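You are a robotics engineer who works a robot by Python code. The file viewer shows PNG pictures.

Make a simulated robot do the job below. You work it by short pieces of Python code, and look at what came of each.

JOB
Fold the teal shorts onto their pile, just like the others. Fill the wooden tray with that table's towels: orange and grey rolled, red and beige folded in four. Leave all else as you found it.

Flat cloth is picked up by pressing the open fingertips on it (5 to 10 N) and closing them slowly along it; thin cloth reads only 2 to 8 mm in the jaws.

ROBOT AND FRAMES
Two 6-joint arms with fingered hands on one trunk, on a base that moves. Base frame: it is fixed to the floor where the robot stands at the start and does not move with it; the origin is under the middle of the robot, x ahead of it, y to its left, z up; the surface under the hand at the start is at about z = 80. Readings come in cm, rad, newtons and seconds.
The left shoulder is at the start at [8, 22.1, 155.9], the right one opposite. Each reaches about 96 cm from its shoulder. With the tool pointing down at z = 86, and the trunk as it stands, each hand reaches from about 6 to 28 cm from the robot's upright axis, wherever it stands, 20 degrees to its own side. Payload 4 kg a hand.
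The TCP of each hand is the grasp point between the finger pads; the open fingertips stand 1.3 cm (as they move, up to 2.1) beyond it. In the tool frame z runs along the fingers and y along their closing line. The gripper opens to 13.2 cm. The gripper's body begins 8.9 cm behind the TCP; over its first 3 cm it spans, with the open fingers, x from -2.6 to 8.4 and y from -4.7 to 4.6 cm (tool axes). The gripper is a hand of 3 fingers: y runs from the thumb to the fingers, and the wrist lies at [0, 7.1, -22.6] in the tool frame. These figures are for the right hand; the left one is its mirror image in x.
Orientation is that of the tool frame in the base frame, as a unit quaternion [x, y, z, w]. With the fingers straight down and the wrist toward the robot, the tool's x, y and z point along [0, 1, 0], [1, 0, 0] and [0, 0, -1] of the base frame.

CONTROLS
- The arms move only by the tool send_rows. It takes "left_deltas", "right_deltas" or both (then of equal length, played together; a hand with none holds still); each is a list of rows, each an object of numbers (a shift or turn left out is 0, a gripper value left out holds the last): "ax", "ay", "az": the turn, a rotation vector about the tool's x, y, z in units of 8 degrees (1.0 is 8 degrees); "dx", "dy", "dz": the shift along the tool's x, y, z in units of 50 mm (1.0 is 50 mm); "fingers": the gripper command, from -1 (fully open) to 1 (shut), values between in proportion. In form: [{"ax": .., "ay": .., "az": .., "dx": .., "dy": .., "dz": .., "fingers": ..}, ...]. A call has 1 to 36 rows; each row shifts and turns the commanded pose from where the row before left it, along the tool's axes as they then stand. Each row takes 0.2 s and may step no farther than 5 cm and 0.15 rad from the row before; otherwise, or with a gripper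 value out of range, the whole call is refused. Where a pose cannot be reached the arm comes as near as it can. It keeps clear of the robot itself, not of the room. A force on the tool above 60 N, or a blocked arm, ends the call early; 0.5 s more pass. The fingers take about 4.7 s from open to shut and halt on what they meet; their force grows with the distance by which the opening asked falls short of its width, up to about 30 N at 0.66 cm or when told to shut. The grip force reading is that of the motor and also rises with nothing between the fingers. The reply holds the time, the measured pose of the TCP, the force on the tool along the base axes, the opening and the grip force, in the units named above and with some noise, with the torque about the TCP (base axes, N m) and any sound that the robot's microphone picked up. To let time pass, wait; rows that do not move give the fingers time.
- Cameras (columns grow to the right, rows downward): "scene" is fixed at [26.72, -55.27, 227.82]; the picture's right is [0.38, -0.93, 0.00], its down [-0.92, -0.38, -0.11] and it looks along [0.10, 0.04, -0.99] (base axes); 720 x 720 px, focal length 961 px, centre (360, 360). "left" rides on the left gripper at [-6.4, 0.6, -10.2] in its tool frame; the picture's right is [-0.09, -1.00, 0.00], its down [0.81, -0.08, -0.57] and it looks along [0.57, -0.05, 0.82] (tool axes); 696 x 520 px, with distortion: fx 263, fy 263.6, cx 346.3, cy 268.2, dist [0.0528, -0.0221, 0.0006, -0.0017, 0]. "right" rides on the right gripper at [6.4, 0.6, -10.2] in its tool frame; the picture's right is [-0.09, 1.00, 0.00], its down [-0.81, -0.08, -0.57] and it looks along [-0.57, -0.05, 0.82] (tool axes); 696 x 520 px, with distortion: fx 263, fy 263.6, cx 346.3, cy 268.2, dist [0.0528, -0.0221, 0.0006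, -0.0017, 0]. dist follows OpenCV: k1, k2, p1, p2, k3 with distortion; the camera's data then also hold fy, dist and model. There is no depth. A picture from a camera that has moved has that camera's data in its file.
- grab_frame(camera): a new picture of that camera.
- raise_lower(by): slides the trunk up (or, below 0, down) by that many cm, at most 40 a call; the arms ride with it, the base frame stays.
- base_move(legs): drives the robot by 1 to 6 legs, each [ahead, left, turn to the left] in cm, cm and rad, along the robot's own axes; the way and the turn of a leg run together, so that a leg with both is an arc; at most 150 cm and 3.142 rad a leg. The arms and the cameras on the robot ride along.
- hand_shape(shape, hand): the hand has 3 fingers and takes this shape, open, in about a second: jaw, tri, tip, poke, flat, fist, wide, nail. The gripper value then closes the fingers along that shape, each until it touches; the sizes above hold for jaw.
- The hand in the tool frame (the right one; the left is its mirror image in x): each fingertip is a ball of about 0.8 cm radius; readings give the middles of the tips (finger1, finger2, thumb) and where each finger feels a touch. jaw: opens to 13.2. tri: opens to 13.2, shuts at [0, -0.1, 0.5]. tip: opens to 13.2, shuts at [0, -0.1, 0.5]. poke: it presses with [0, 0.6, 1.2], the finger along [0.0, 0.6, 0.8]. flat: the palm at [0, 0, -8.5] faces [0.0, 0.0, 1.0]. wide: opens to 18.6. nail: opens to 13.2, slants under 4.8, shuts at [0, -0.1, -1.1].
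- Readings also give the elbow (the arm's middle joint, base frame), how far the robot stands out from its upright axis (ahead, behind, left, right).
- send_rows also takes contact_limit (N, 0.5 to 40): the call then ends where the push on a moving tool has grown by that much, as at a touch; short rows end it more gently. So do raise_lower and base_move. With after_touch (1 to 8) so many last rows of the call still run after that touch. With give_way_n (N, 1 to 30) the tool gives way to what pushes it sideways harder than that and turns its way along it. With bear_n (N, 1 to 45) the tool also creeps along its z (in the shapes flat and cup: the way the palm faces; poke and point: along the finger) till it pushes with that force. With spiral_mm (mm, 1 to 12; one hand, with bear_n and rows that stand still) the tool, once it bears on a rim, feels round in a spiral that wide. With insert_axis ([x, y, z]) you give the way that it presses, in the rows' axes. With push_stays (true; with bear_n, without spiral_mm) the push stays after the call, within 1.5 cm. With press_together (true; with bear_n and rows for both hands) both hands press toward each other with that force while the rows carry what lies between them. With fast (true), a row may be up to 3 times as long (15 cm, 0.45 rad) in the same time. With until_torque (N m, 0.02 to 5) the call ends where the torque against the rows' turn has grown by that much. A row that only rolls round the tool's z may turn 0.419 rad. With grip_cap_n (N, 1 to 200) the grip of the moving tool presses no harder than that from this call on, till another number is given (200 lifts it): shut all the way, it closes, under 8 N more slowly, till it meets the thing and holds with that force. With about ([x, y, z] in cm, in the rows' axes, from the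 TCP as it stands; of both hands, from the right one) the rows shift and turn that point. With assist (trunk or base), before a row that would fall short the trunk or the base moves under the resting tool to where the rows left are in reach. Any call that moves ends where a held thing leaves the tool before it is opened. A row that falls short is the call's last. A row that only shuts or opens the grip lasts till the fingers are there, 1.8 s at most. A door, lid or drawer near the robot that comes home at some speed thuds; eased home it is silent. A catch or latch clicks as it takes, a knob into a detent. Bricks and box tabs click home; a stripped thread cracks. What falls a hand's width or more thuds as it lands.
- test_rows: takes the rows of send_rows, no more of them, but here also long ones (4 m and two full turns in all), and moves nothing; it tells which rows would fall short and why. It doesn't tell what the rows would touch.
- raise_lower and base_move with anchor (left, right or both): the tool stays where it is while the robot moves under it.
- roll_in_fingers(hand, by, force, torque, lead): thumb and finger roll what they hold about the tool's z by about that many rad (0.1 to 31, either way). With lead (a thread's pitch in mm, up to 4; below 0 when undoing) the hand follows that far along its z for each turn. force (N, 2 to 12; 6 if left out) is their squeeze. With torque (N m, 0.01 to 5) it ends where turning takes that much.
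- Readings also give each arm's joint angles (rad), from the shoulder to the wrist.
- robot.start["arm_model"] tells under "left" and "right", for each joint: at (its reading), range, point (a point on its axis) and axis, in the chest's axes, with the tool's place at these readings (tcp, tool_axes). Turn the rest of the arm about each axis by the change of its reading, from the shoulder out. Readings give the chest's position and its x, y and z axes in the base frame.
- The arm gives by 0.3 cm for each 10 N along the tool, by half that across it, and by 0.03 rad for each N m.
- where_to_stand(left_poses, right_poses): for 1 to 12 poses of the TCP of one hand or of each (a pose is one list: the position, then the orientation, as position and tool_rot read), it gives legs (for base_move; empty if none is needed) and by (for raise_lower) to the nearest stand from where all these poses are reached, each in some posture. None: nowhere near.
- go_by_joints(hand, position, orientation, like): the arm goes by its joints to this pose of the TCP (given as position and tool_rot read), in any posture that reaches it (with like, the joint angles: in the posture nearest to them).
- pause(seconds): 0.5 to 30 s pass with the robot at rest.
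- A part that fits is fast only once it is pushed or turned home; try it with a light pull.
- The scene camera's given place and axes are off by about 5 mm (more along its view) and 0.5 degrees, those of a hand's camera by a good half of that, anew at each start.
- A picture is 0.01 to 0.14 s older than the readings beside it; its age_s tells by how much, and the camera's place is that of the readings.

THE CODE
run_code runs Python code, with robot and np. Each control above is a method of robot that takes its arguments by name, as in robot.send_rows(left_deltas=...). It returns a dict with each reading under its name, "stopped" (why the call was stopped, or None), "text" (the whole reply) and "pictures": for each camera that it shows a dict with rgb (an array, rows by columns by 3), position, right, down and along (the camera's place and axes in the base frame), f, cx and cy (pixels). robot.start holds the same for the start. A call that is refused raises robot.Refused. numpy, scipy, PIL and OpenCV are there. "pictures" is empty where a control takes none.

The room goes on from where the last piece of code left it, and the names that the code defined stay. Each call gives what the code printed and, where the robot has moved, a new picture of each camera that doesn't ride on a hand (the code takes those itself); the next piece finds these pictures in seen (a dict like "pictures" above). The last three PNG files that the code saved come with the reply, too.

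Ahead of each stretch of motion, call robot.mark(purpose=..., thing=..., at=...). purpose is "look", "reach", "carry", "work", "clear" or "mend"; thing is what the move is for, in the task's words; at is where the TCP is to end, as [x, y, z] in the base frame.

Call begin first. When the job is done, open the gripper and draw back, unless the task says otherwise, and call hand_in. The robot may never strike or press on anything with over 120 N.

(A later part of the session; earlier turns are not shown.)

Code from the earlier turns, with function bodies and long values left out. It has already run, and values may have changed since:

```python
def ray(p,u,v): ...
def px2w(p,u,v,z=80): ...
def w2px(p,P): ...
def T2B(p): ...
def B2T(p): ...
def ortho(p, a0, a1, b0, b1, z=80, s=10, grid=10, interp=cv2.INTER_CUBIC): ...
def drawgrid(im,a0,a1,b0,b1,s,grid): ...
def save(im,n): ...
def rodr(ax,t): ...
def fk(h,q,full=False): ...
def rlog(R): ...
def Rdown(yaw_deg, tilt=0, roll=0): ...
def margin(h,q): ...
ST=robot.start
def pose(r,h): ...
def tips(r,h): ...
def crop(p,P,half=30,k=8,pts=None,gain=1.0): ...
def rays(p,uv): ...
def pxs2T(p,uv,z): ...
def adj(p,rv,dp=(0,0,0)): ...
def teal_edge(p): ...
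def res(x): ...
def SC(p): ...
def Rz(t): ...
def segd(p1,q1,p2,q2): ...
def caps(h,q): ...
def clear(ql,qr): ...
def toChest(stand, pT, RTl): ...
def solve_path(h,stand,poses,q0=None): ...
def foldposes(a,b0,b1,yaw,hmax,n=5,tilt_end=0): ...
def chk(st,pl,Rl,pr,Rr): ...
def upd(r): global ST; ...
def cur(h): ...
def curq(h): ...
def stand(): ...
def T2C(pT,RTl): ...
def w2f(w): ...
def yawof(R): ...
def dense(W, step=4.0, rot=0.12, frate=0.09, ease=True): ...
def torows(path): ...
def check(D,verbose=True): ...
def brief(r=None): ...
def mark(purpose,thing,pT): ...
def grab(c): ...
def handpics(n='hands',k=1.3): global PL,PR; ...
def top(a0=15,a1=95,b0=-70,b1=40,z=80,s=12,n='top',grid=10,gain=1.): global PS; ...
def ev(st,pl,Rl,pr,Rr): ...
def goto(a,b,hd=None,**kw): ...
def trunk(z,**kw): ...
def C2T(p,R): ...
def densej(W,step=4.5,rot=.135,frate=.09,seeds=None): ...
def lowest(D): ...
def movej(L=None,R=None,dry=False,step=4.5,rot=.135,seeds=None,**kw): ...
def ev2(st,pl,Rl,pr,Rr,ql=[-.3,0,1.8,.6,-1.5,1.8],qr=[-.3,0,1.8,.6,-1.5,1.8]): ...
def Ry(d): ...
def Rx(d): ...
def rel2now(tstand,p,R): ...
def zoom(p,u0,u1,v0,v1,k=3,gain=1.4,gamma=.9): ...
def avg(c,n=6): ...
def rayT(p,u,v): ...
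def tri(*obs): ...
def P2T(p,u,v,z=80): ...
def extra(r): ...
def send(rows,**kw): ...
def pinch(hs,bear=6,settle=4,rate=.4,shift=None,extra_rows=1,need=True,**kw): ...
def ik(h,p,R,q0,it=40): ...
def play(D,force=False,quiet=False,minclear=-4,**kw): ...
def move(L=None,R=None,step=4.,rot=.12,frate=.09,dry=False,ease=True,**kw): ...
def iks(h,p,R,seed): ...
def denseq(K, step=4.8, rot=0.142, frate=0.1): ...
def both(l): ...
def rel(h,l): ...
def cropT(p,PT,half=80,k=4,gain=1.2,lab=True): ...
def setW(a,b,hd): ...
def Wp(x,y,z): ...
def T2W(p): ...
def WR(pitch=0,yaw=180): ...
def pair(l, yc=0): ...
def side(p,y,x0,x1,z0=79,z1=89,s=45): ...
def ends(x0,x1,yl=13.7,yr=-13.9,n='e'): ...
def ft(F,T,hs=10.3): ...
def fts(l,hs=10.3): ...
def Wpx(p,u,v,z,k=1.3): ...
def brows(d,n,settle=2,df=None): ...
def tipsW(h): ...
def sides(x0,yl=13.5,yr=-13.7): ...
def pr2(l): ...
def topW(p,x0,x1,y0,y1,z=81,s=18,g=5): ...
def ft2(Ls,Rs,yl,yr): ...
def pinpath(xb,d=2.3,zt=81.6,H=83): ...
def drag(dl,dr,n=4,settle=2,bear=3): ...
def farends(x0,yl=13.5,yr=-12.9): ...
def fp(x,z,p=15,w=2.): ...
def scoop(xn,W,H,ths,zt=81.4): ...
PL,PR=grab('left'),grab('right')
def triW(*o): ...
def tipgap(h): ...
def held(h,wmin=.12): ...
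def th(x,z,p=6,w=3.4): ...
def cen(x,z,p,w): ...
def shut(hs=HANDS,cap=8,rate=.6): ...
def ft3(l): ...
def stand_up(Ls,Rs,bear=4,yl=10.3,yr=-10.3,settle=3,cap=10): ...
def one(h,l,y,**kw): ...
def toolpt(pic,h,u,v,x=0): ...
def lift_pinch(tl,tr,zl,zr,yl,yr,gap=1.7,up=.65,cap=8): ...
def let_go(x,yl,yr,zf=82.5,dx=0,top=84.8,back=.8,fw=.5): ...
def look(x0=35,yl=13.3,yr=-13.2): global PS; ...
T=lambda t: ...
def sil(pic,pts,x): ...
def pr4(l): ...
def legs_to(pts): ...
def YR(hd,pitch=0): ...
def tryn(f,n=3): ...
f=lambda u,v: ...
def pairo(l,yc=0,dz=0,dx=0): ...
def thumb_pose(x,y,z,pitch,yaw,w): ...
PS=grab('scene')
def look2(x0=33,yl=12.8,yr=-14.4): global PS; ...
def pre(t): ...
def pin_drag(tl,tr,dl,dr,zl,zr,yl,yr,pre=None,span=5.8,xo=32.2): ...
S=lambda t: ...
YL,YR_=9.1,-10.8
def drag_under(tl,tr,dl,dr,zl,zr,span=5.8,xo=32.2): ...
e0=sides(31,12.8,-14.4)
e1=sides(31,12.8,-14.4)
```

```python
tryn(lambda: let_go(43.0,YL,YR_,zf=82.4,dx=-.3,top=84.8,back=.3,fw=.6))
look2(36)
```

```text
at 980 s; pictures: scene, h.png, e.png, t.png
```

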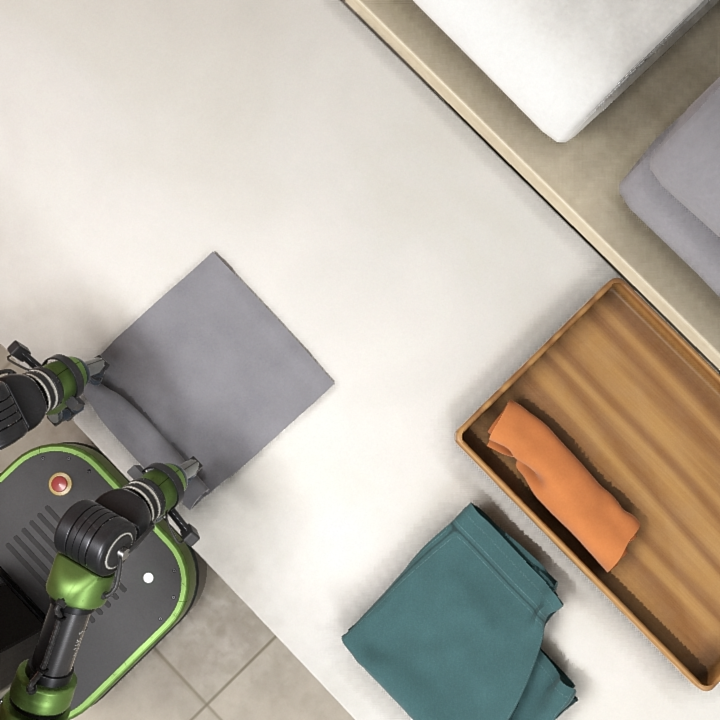

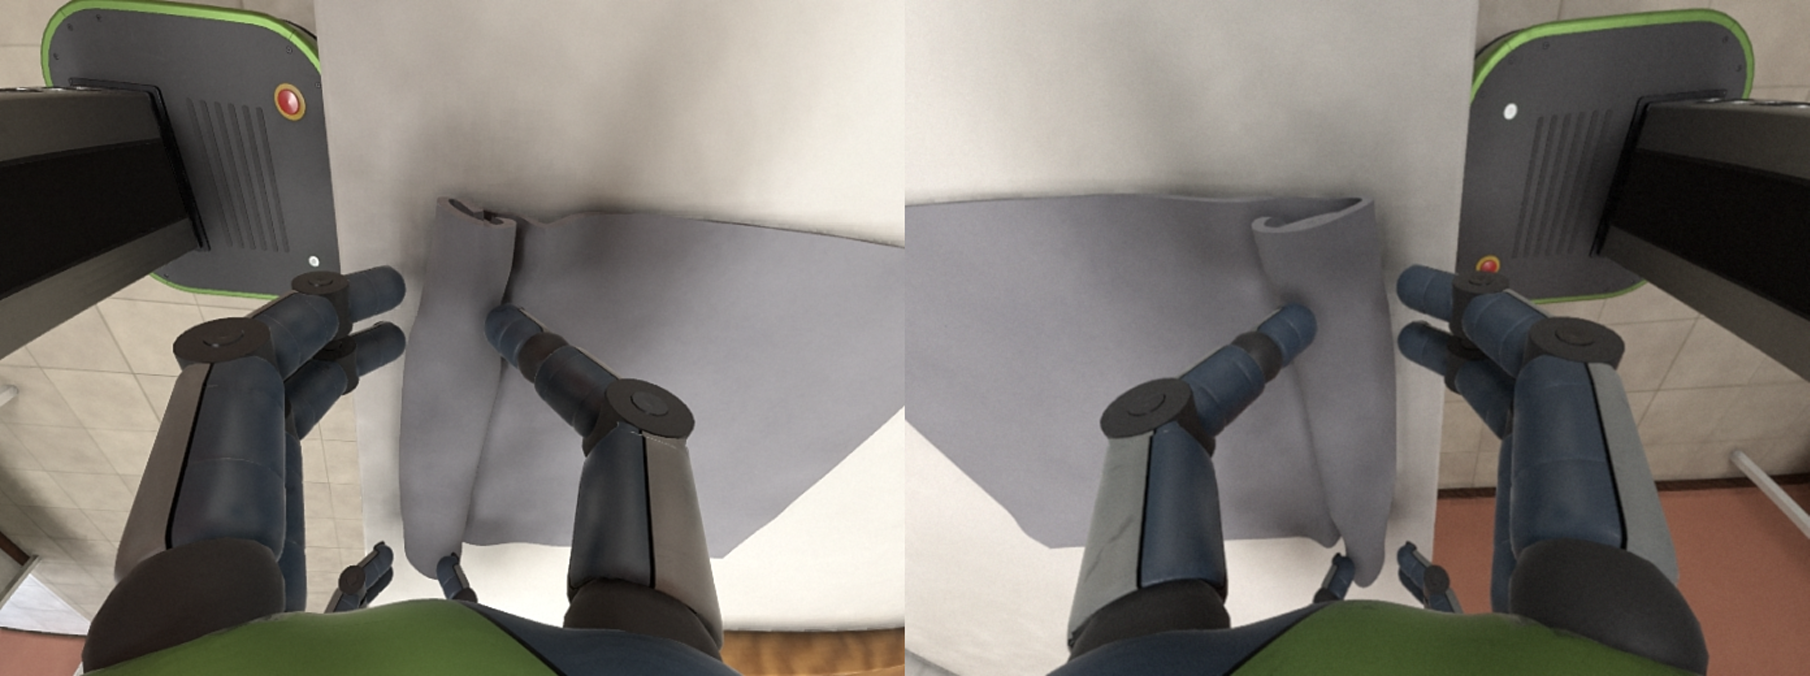

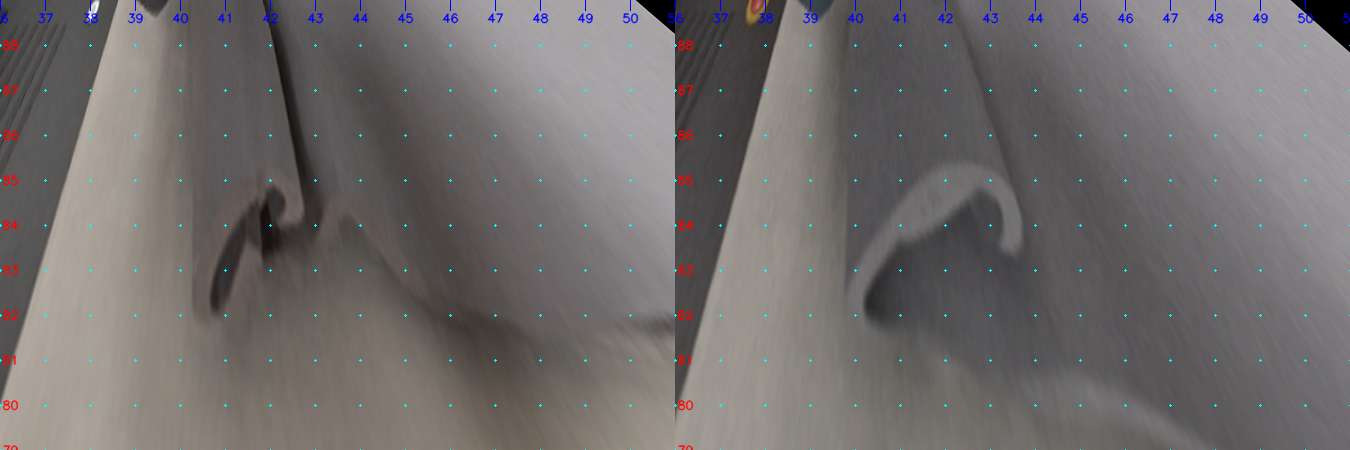

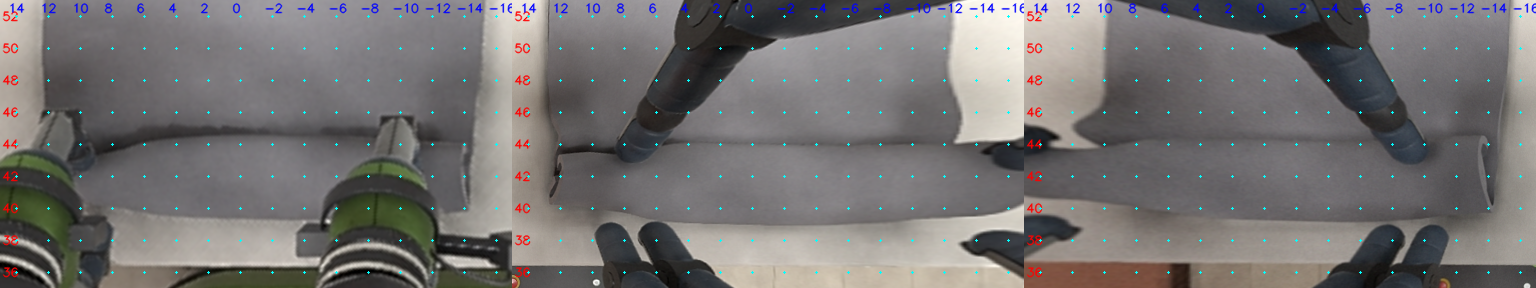

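```python
save(np.hstack([zoom(PL,310,470,120,260,6,1.7),zoom(PR,240,400,120,260,6,1.7)]),'z'); save(np.hstack([zoom(PR,290,400,360,470,7,1.6),zoom(PS,60,170,330,440,7,1.5)]),'z2')
```

```text
at 980 s; pictures: z.png, z2.png
```

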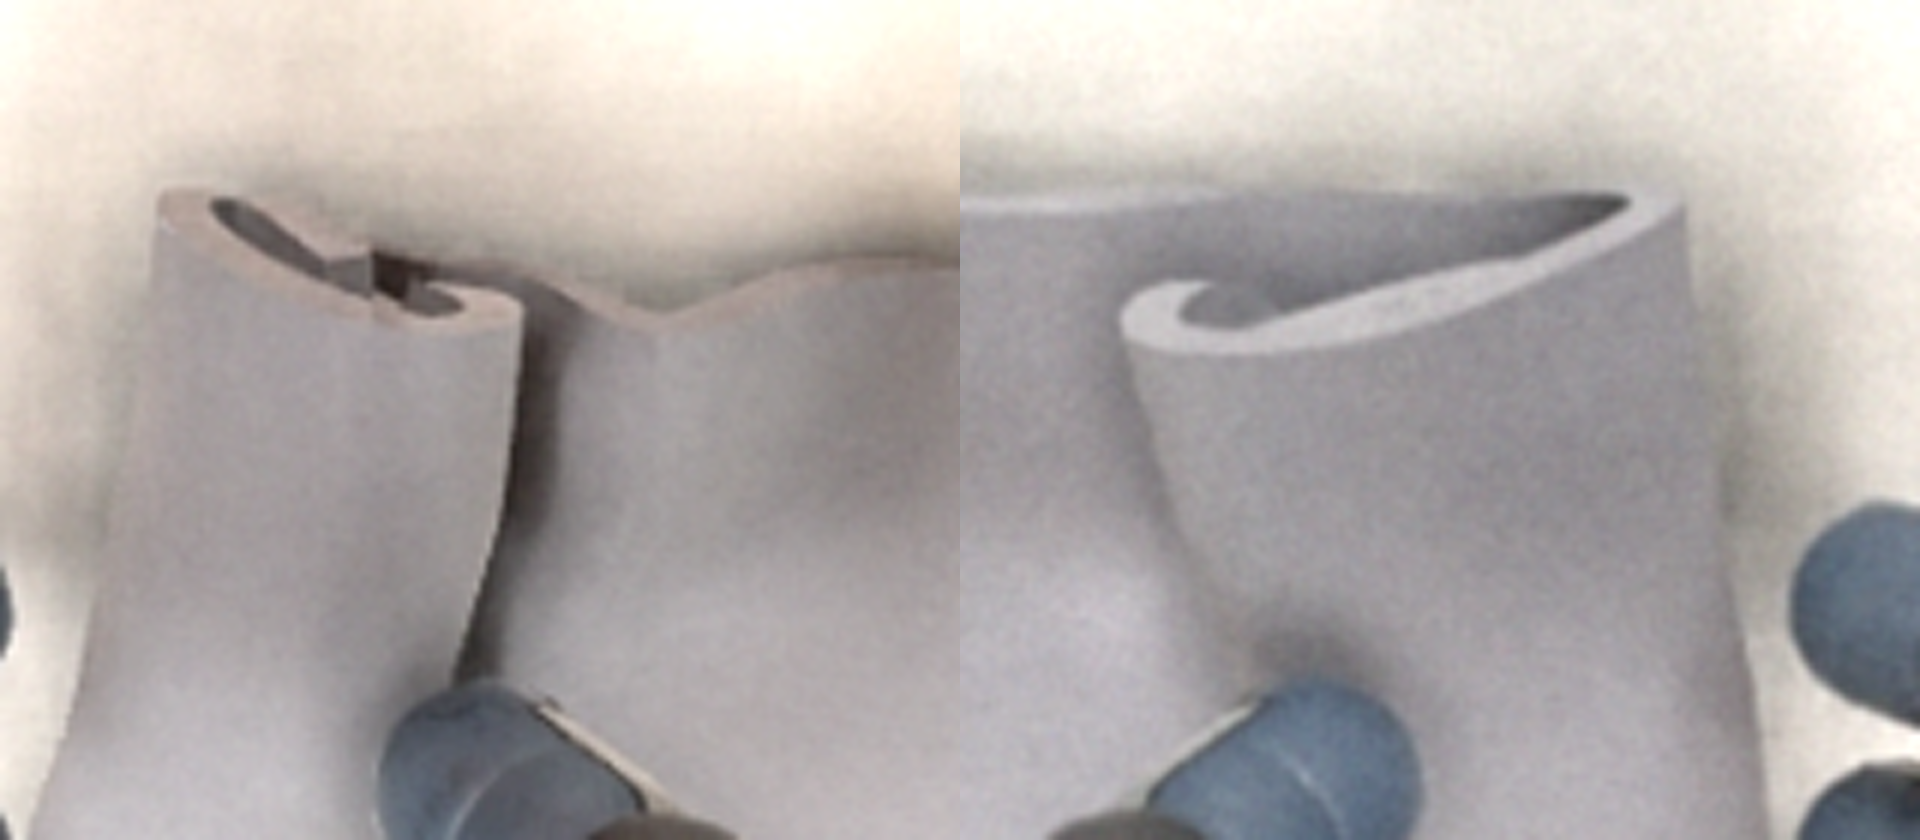

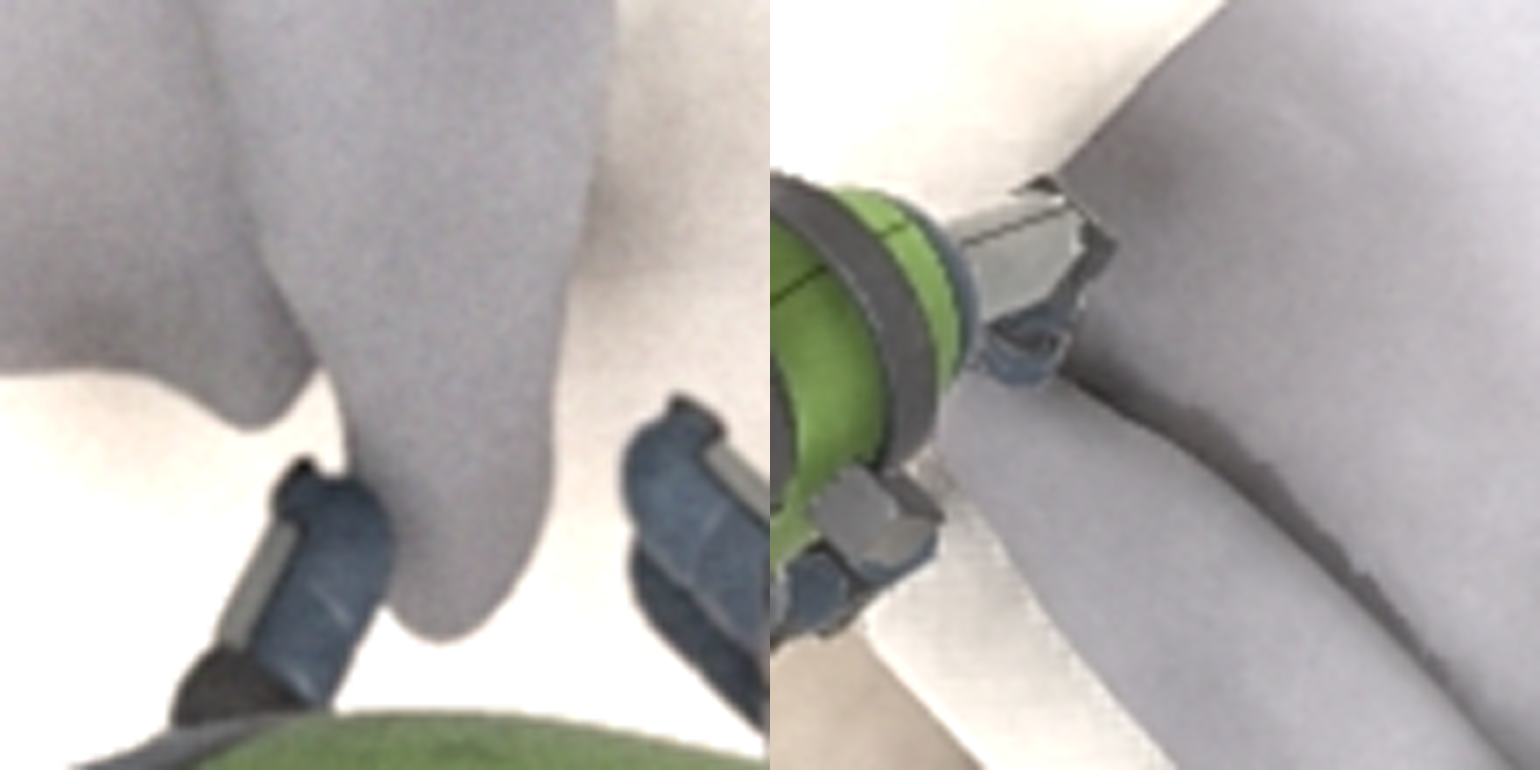

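```python
mark('work','grey towel',Wp(40,YR_,82.5))
S=lambda a,b,z:[((a-5.4,85.6),(a,85.4)),((a-5.2,84.7),(a+.3,84.2)),((b-5.7,83.6),(b-.2,82.8)),((b-5.7,83.0),(b,z))]
tryn(lambda: move(**ft2(S(41.3,43.0,81.9),S(41.7,42.7,81.95),YL,YR_),step=1.5,quiet=True))
print(tipsW('left'),tipsW('right'),ST['left_wrist_force'],ST['right_wrist_force'])
look2(36)
```

```text
[[37.3 10.3 83. ]
 [37.3  7.9 82.9]
 [43.1  9.  82. ]] [[ 37.  -12.   83. ]
 [ 37.   -9.6  82.9]
 [ 42.7 -10.7  82.1]] [0.7, -0.5, 2.3] [-0.7, 0.0, 4.8]
at 982 s; pictures: scene, h.png, e.png, t.png
```

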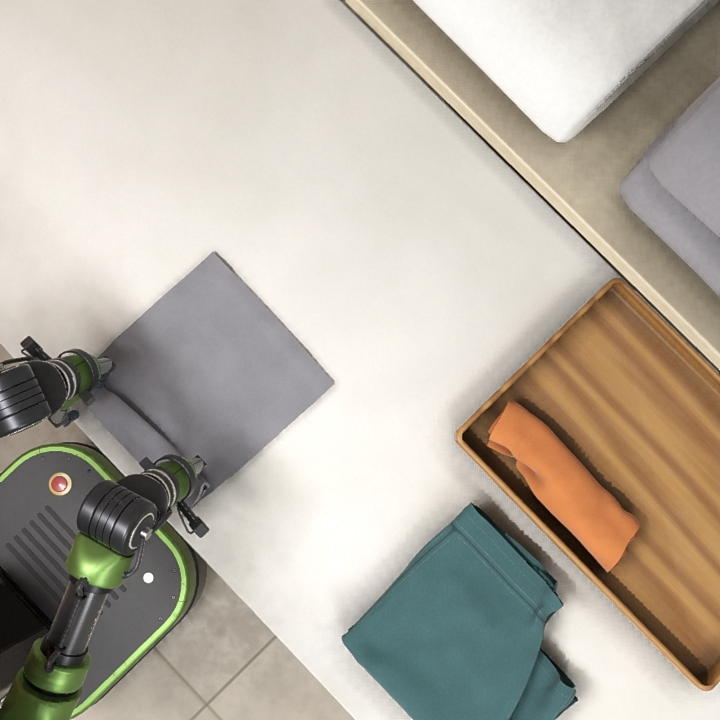

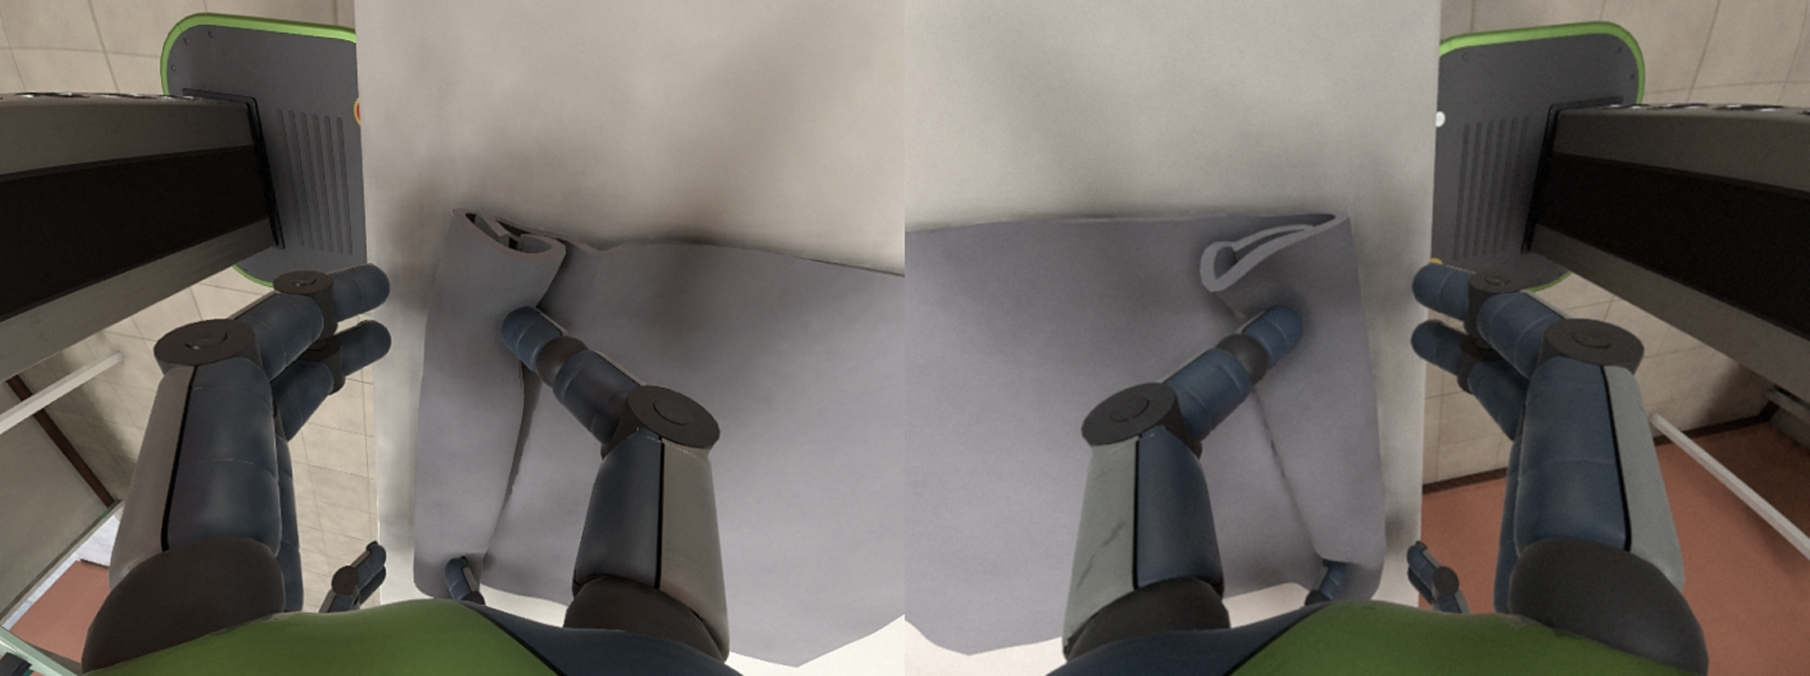

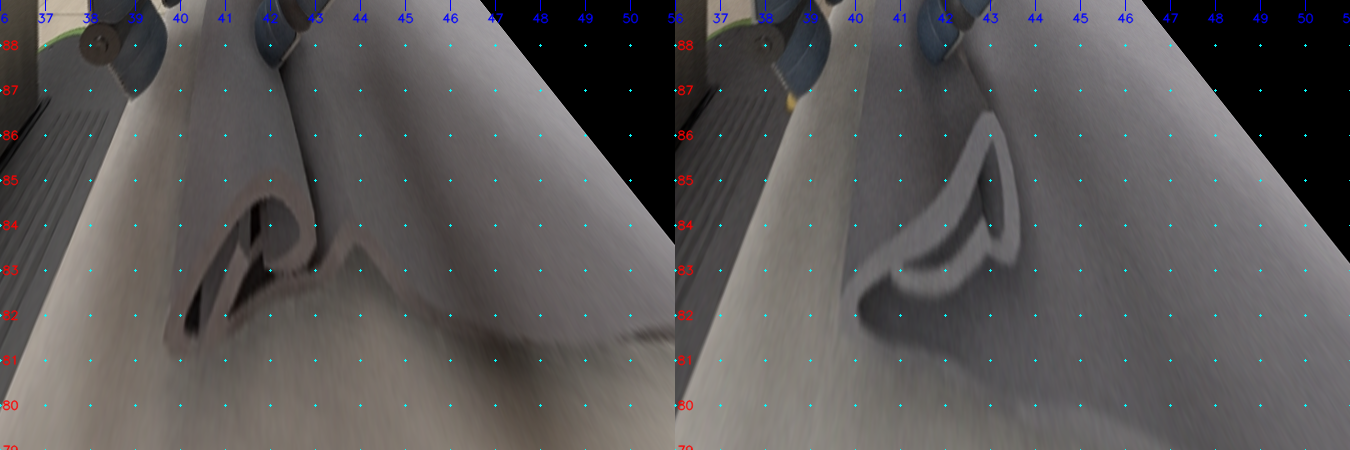

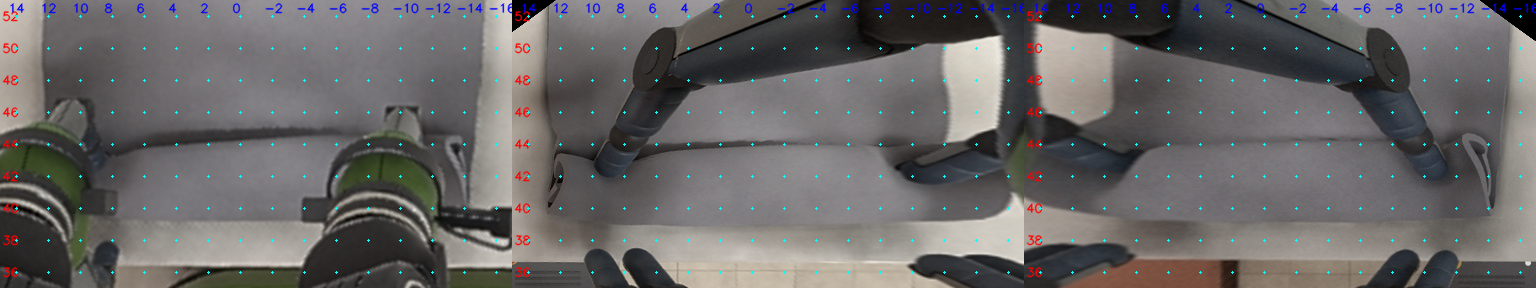

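```python
mark('work','grey towel',Wp(36,YR_,80.6))
drag_under(42.9,42.7,4.3,4.2,81.8,81.9)
e=sides(31,12.6,-14.2); save(e,'e'); PS=grab('scene'); save(topW(PS,30,72,-18,16,80.6,16,2),'t')
```

```text
[[34.6 10.4 78.7]
 [34.5  7.9 78.8]
 [38.6  9.1 82. ]] [[ 34.5 -12.   78.6]
 [ 34.6  -9.6  78.8]
 [ 38.6 -10.8  82.2]] [-0.6, 0.9, 0.7] [-1.3, 0.8, 5.5]
at 985 s; pictures: scene, h.png, e.png, t.png
```

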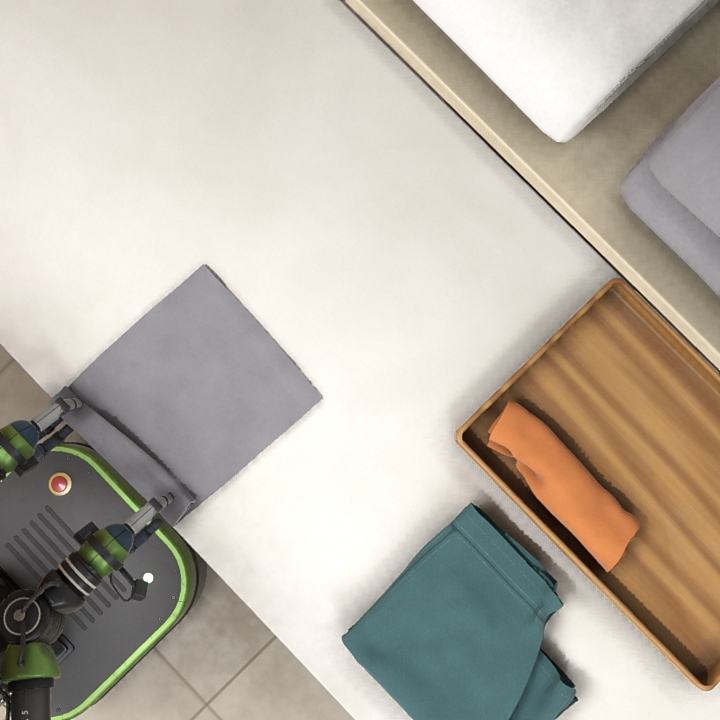

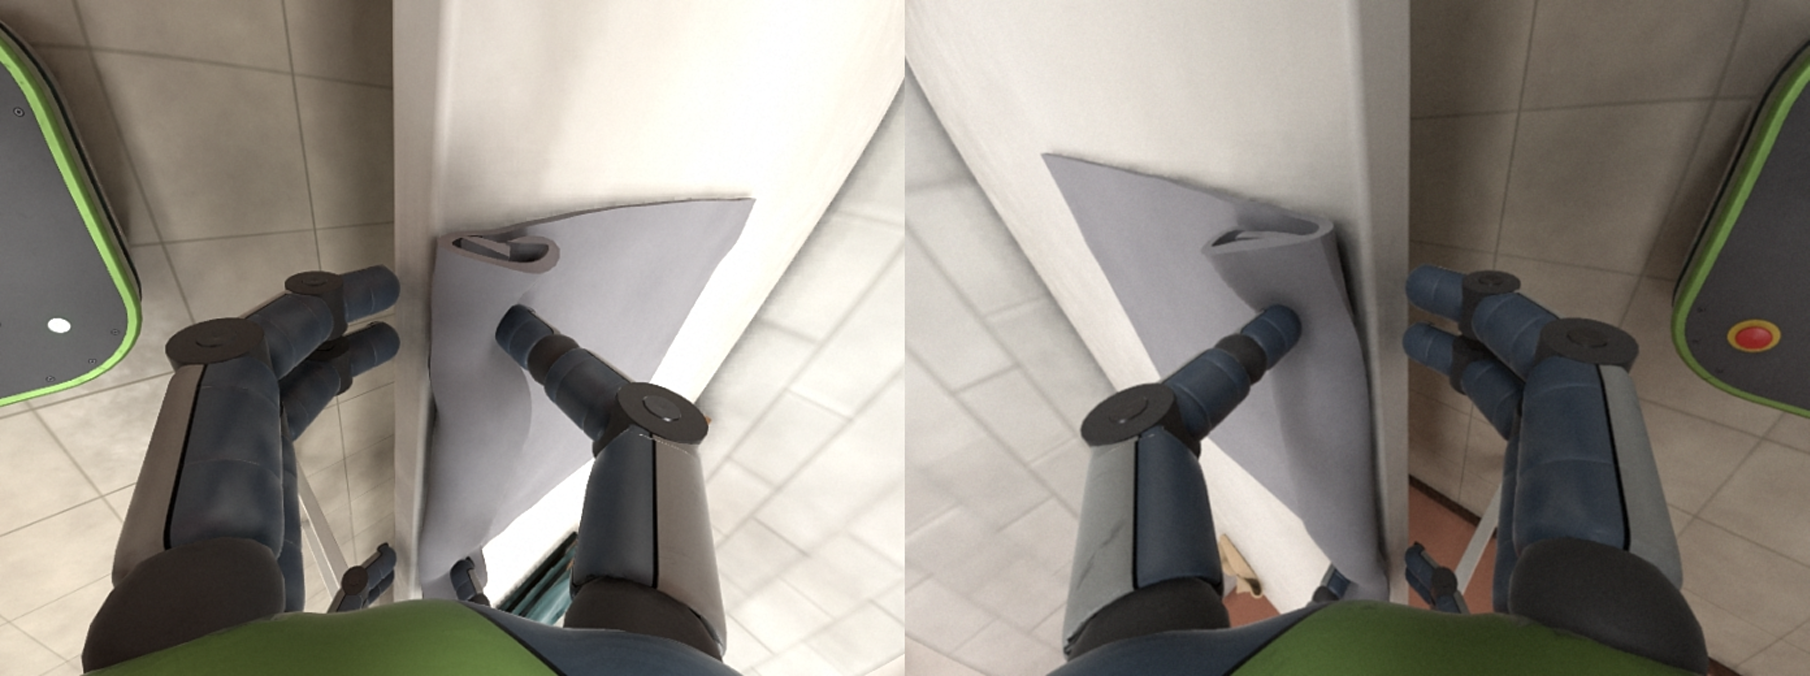

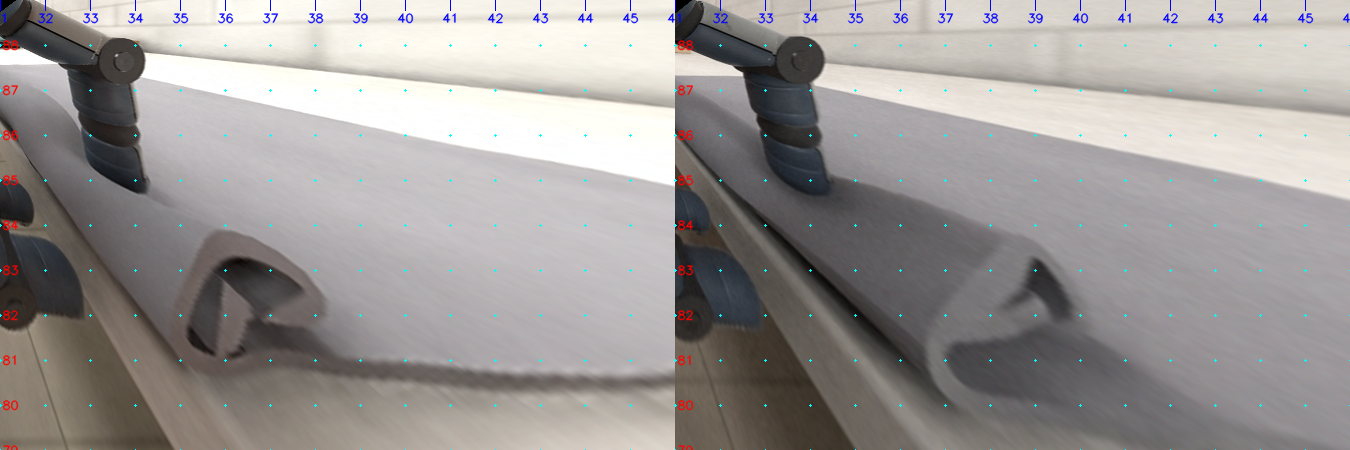

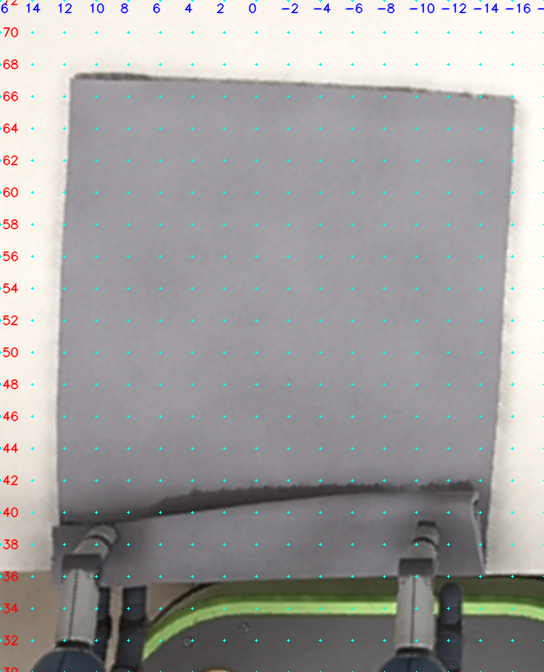

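```python
S=lambda t,z:[((34.6,78.8),(t,z))]
tryn(lambda: move(**ft2(S(38.5,81.7),S(37.9,81.9),YL,YR_),step=1.2,quiet=True))
tryn(lambda: lift_pinch(38.5,37.9,81.7,81.9,YL,YR_,gap=1.9,up=.7))
e0=sides(31,12.6,-14.2); handpics('h0')
mark('work','grey towel',Wp(43,YR_,83.1))
move(**pr2([(38.9,38.5,83.6,-30,YL,YR_),(40.8,40.7,84.0,-44,YL,YR_),(42.1,42.2,83.6,-54,YL,YR_),(43.2,43.4,83.15,-59,YL,YR_)]),step=1.3,quiet=True)
print(tipsW('left'),tipsW('right'),tipgap('left'),tipgap('right')); look2(34,12.6,-14.2)
```

```text
L [20.2 -4.4 82.4] yaw 180 z [-0.35  0.   -0.94] w 1.83 g 7.7 F [ 0.8 -0.6  2.6] tipz [82.4 82.5 81.8]
R [ 19.6 -24.2  82.8] yaw -179 z [-0.35  0.   -0.94] w 1.6 g 7.6 F [ 1.3 -1.   4.1] tipz [82.9 82.7 82.1]
t 990.1 stand [-17.7 -13.6  -0.  139.9] stopped: None
[2.74, 2.5]
[[42.1 10.3 83.9]
 [42.   7.9 84.1]
 [43.6  9.1 81.8]] [[ 42.6 -12.1  83.8]
 [ 42.5  -9.8  83.8]
 [ 43.7 -10.9  82. ]] 2.67 2.12
at 992 s; pictures: scene, h.png, e.png, t.png
```

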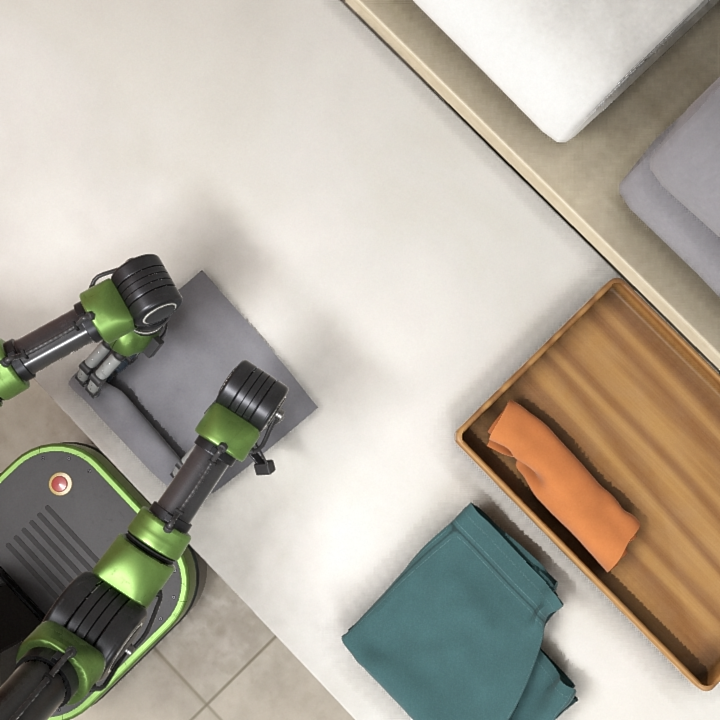

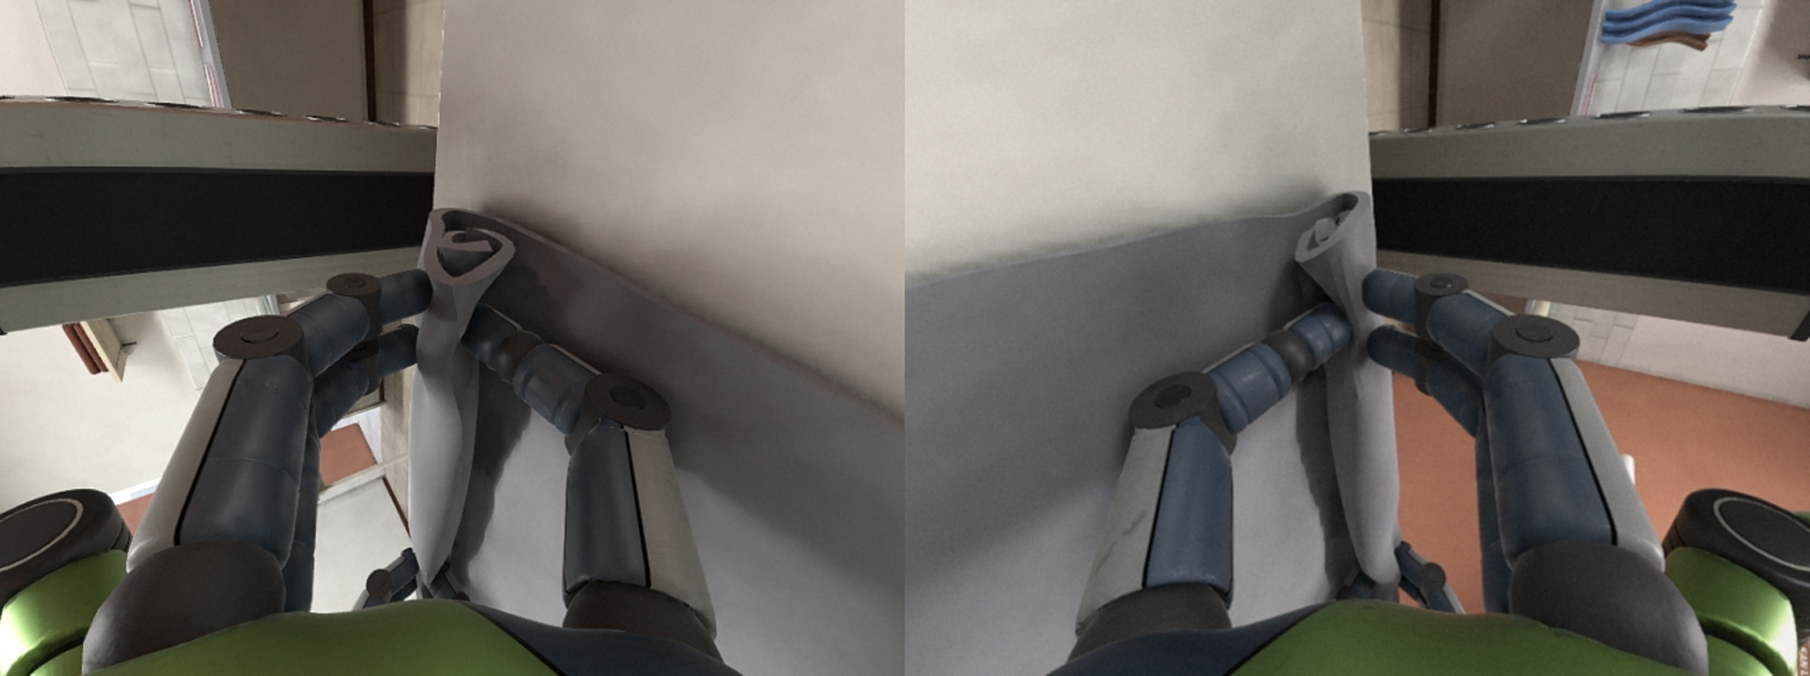

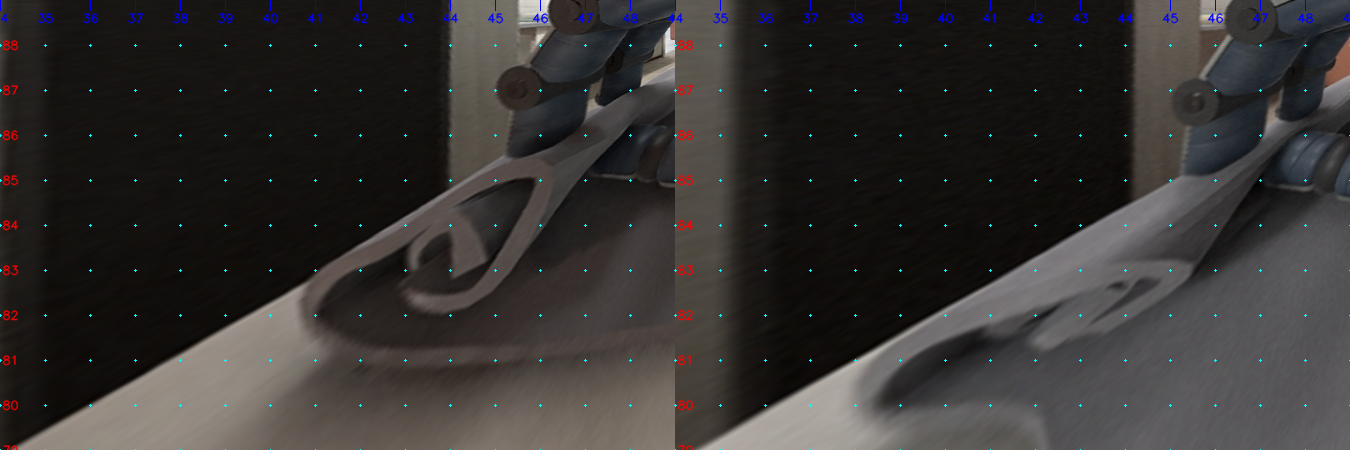

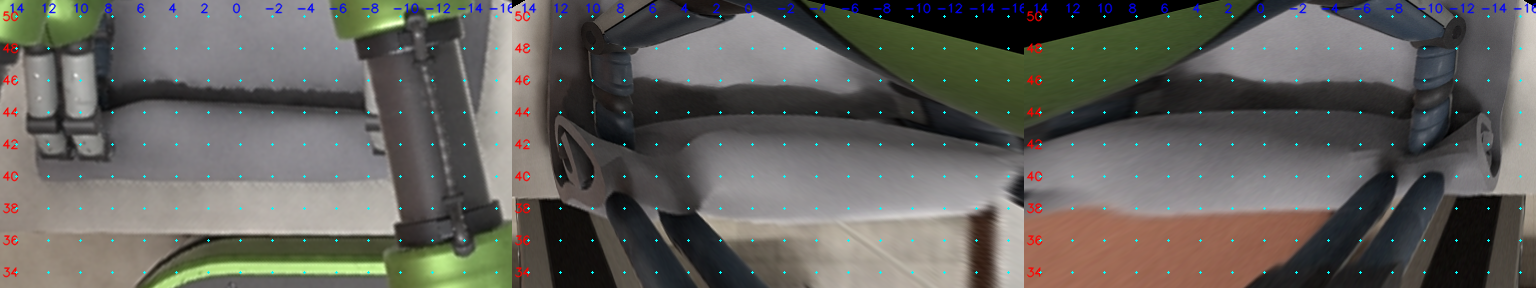

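```python
tryn(lambda: let_go(43.2,YL,YR_,zf=82.6,dx=.2,top=85.3,back=-.9,fw=.8))
look2(36,12.4,-14.2)
```

```text
at 996 s; pictures: scene, h.png, e.png, t.png
```

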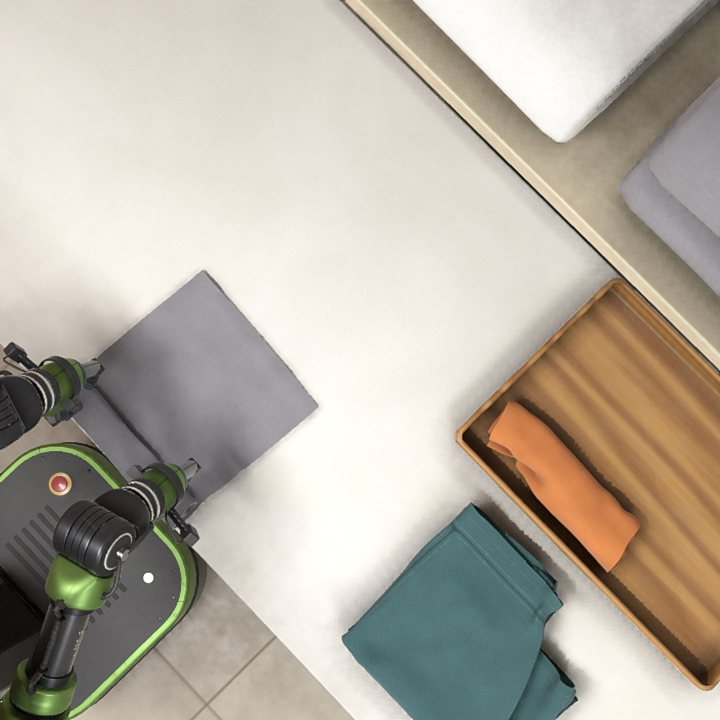

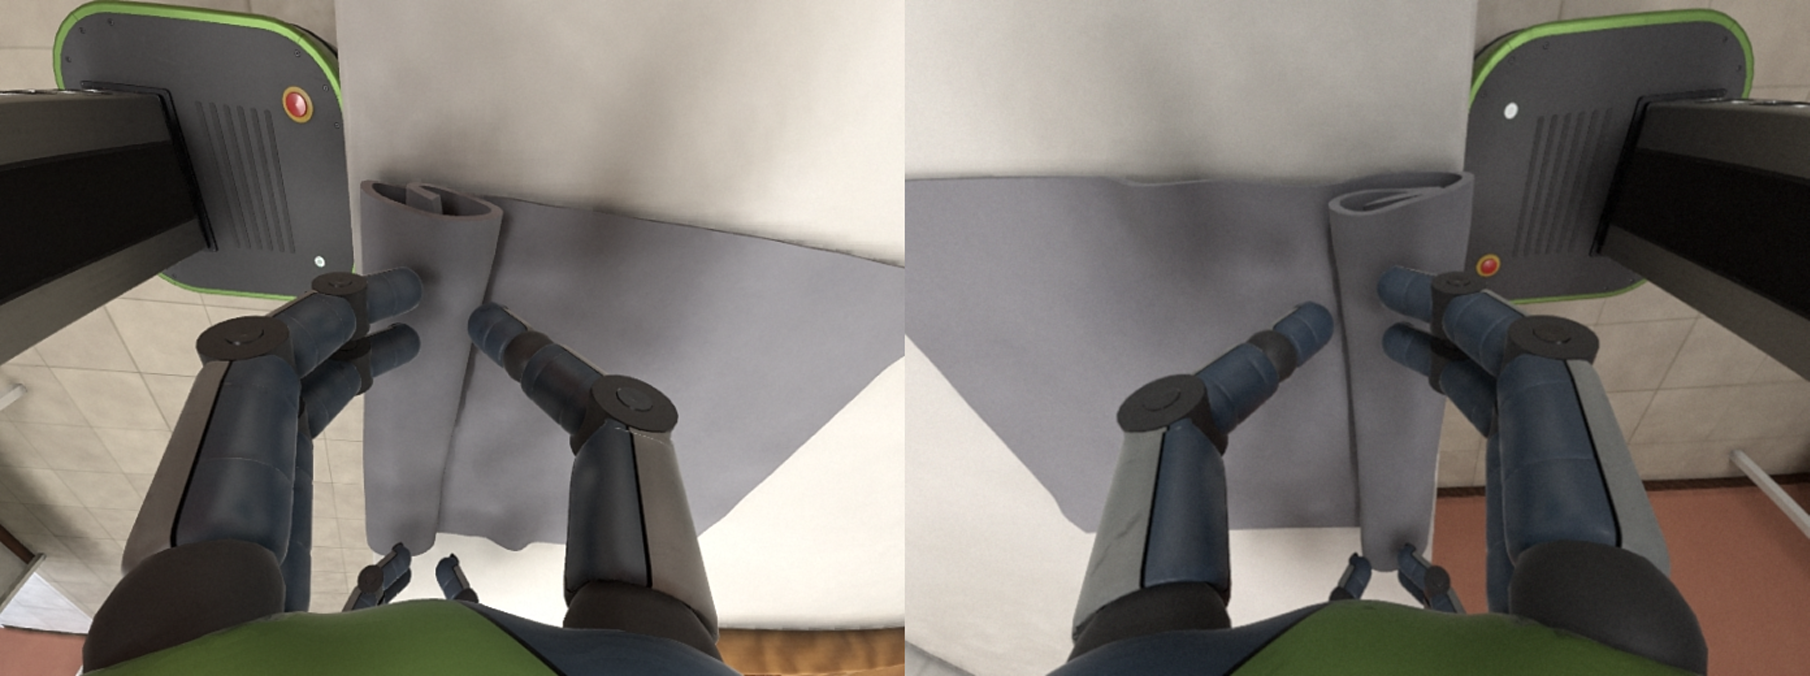

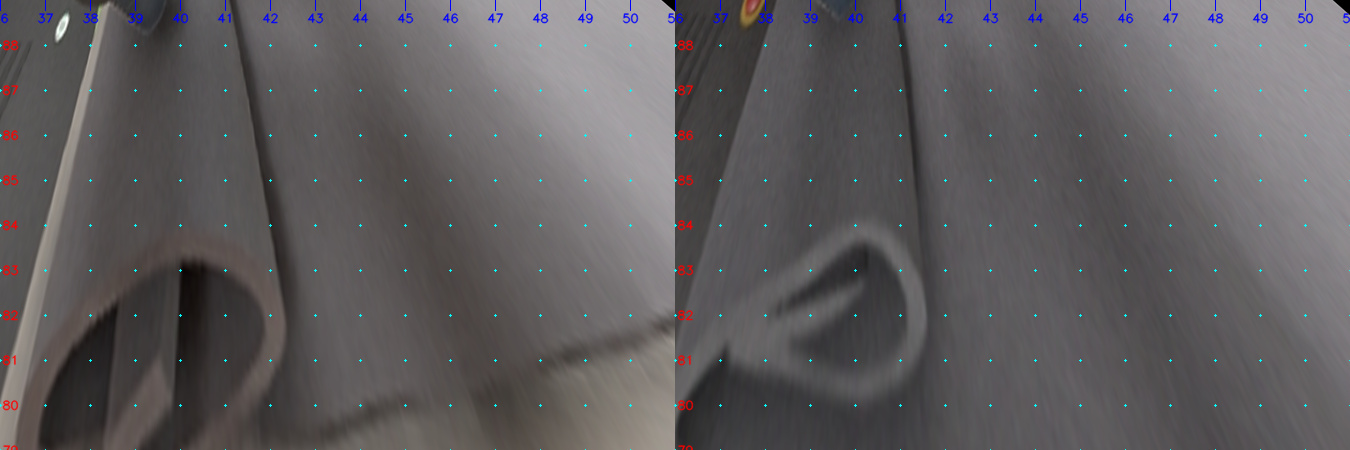

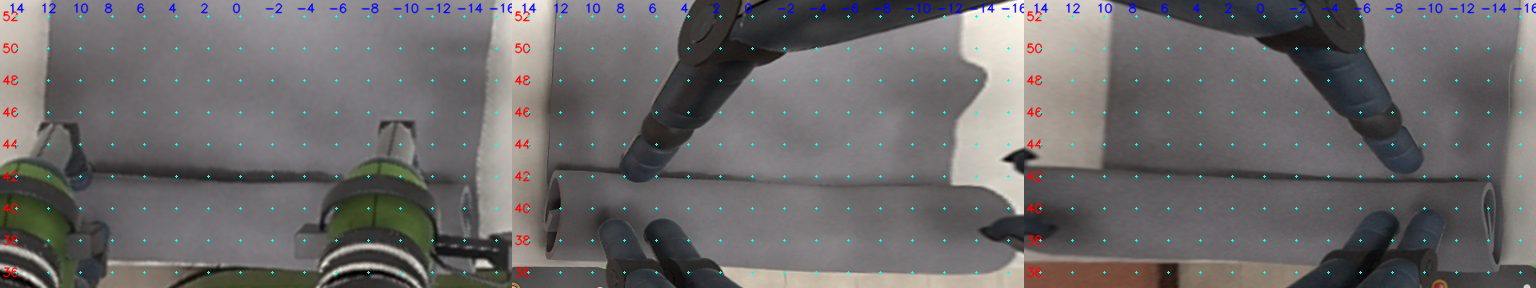

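```python
YL,YR_=7.5,-9.4
mark('work','grey towel',Wp(36,YR_,80.6))
S=lambda b,z:[((b-4.6,85.8),(b+.3,85.2)),((b-5.4,84.2),(b,83.6)),((b-5.7,83.0),(b,z))]
tryn(lambda: move(**ft2(S(40.2,81.8),S(39.8,81.85),YL,YR_),step=1.6,quiet=True))
print(tipsW('left'),tipsW('right'),ST['left_wrist_force'],ST['right_wrist_force'])
e0=sides(31,12.8,-14.8)
drag_under(40.2,39.8,1.7,1.3,81.75,81.8)
tryn(lambda: lift_pinch(38.5,38.5,81.75,81.8,YL,YR_,gap=1.8,up=.7))
e1=sides(31,12.8,-14.8); save(np.vstack([e0,e1]),'e')
```

```text
[[34.6  8.6 83. ]
 [34.6  6.3 83. ]
 [40.2  7.5 82. ]] [[ 34.1 -10.6  83.1]
 [ 34.2  -8.2  82.9]
 [ 40.   -9.4  82. ]] [0.2, 0.0, 4.5] [0.2, -1.4, 5.0]
[[34.6  8.6 78.8]
 [34.5  6.2 78.8]
 [38.6  7.5 82. ]] [[ 34.4 -10.6  78.6]
 [ 34.5  -8.2  78.6]
 [ 38.6  -9.5  82. ]] [0.0, 1.1, 1.5] [-1.3, 0.9, 5.7]
L [20.3 -6.  82.6] yaw -180 z [-0.36 -0.   -0.93] w 1.13 g 7.8 F [ 1.6 -0.9  5.4] tipz [82.5 82.6 82. ]
R [ 20.4 -22.8  82.6] yaw -180 z [-0.36  0.   -0.93] w 1.44 g 8.1 F [ 1.7 -0.6  5.2] tipz [82.6 82.8 82. ]
t 1004.8 stand [-17.7 -13.6  -0.  139.9] stopped: None
[2.23, 2.65]
at 1005 s; pictures: scene, h.png, e.png
```

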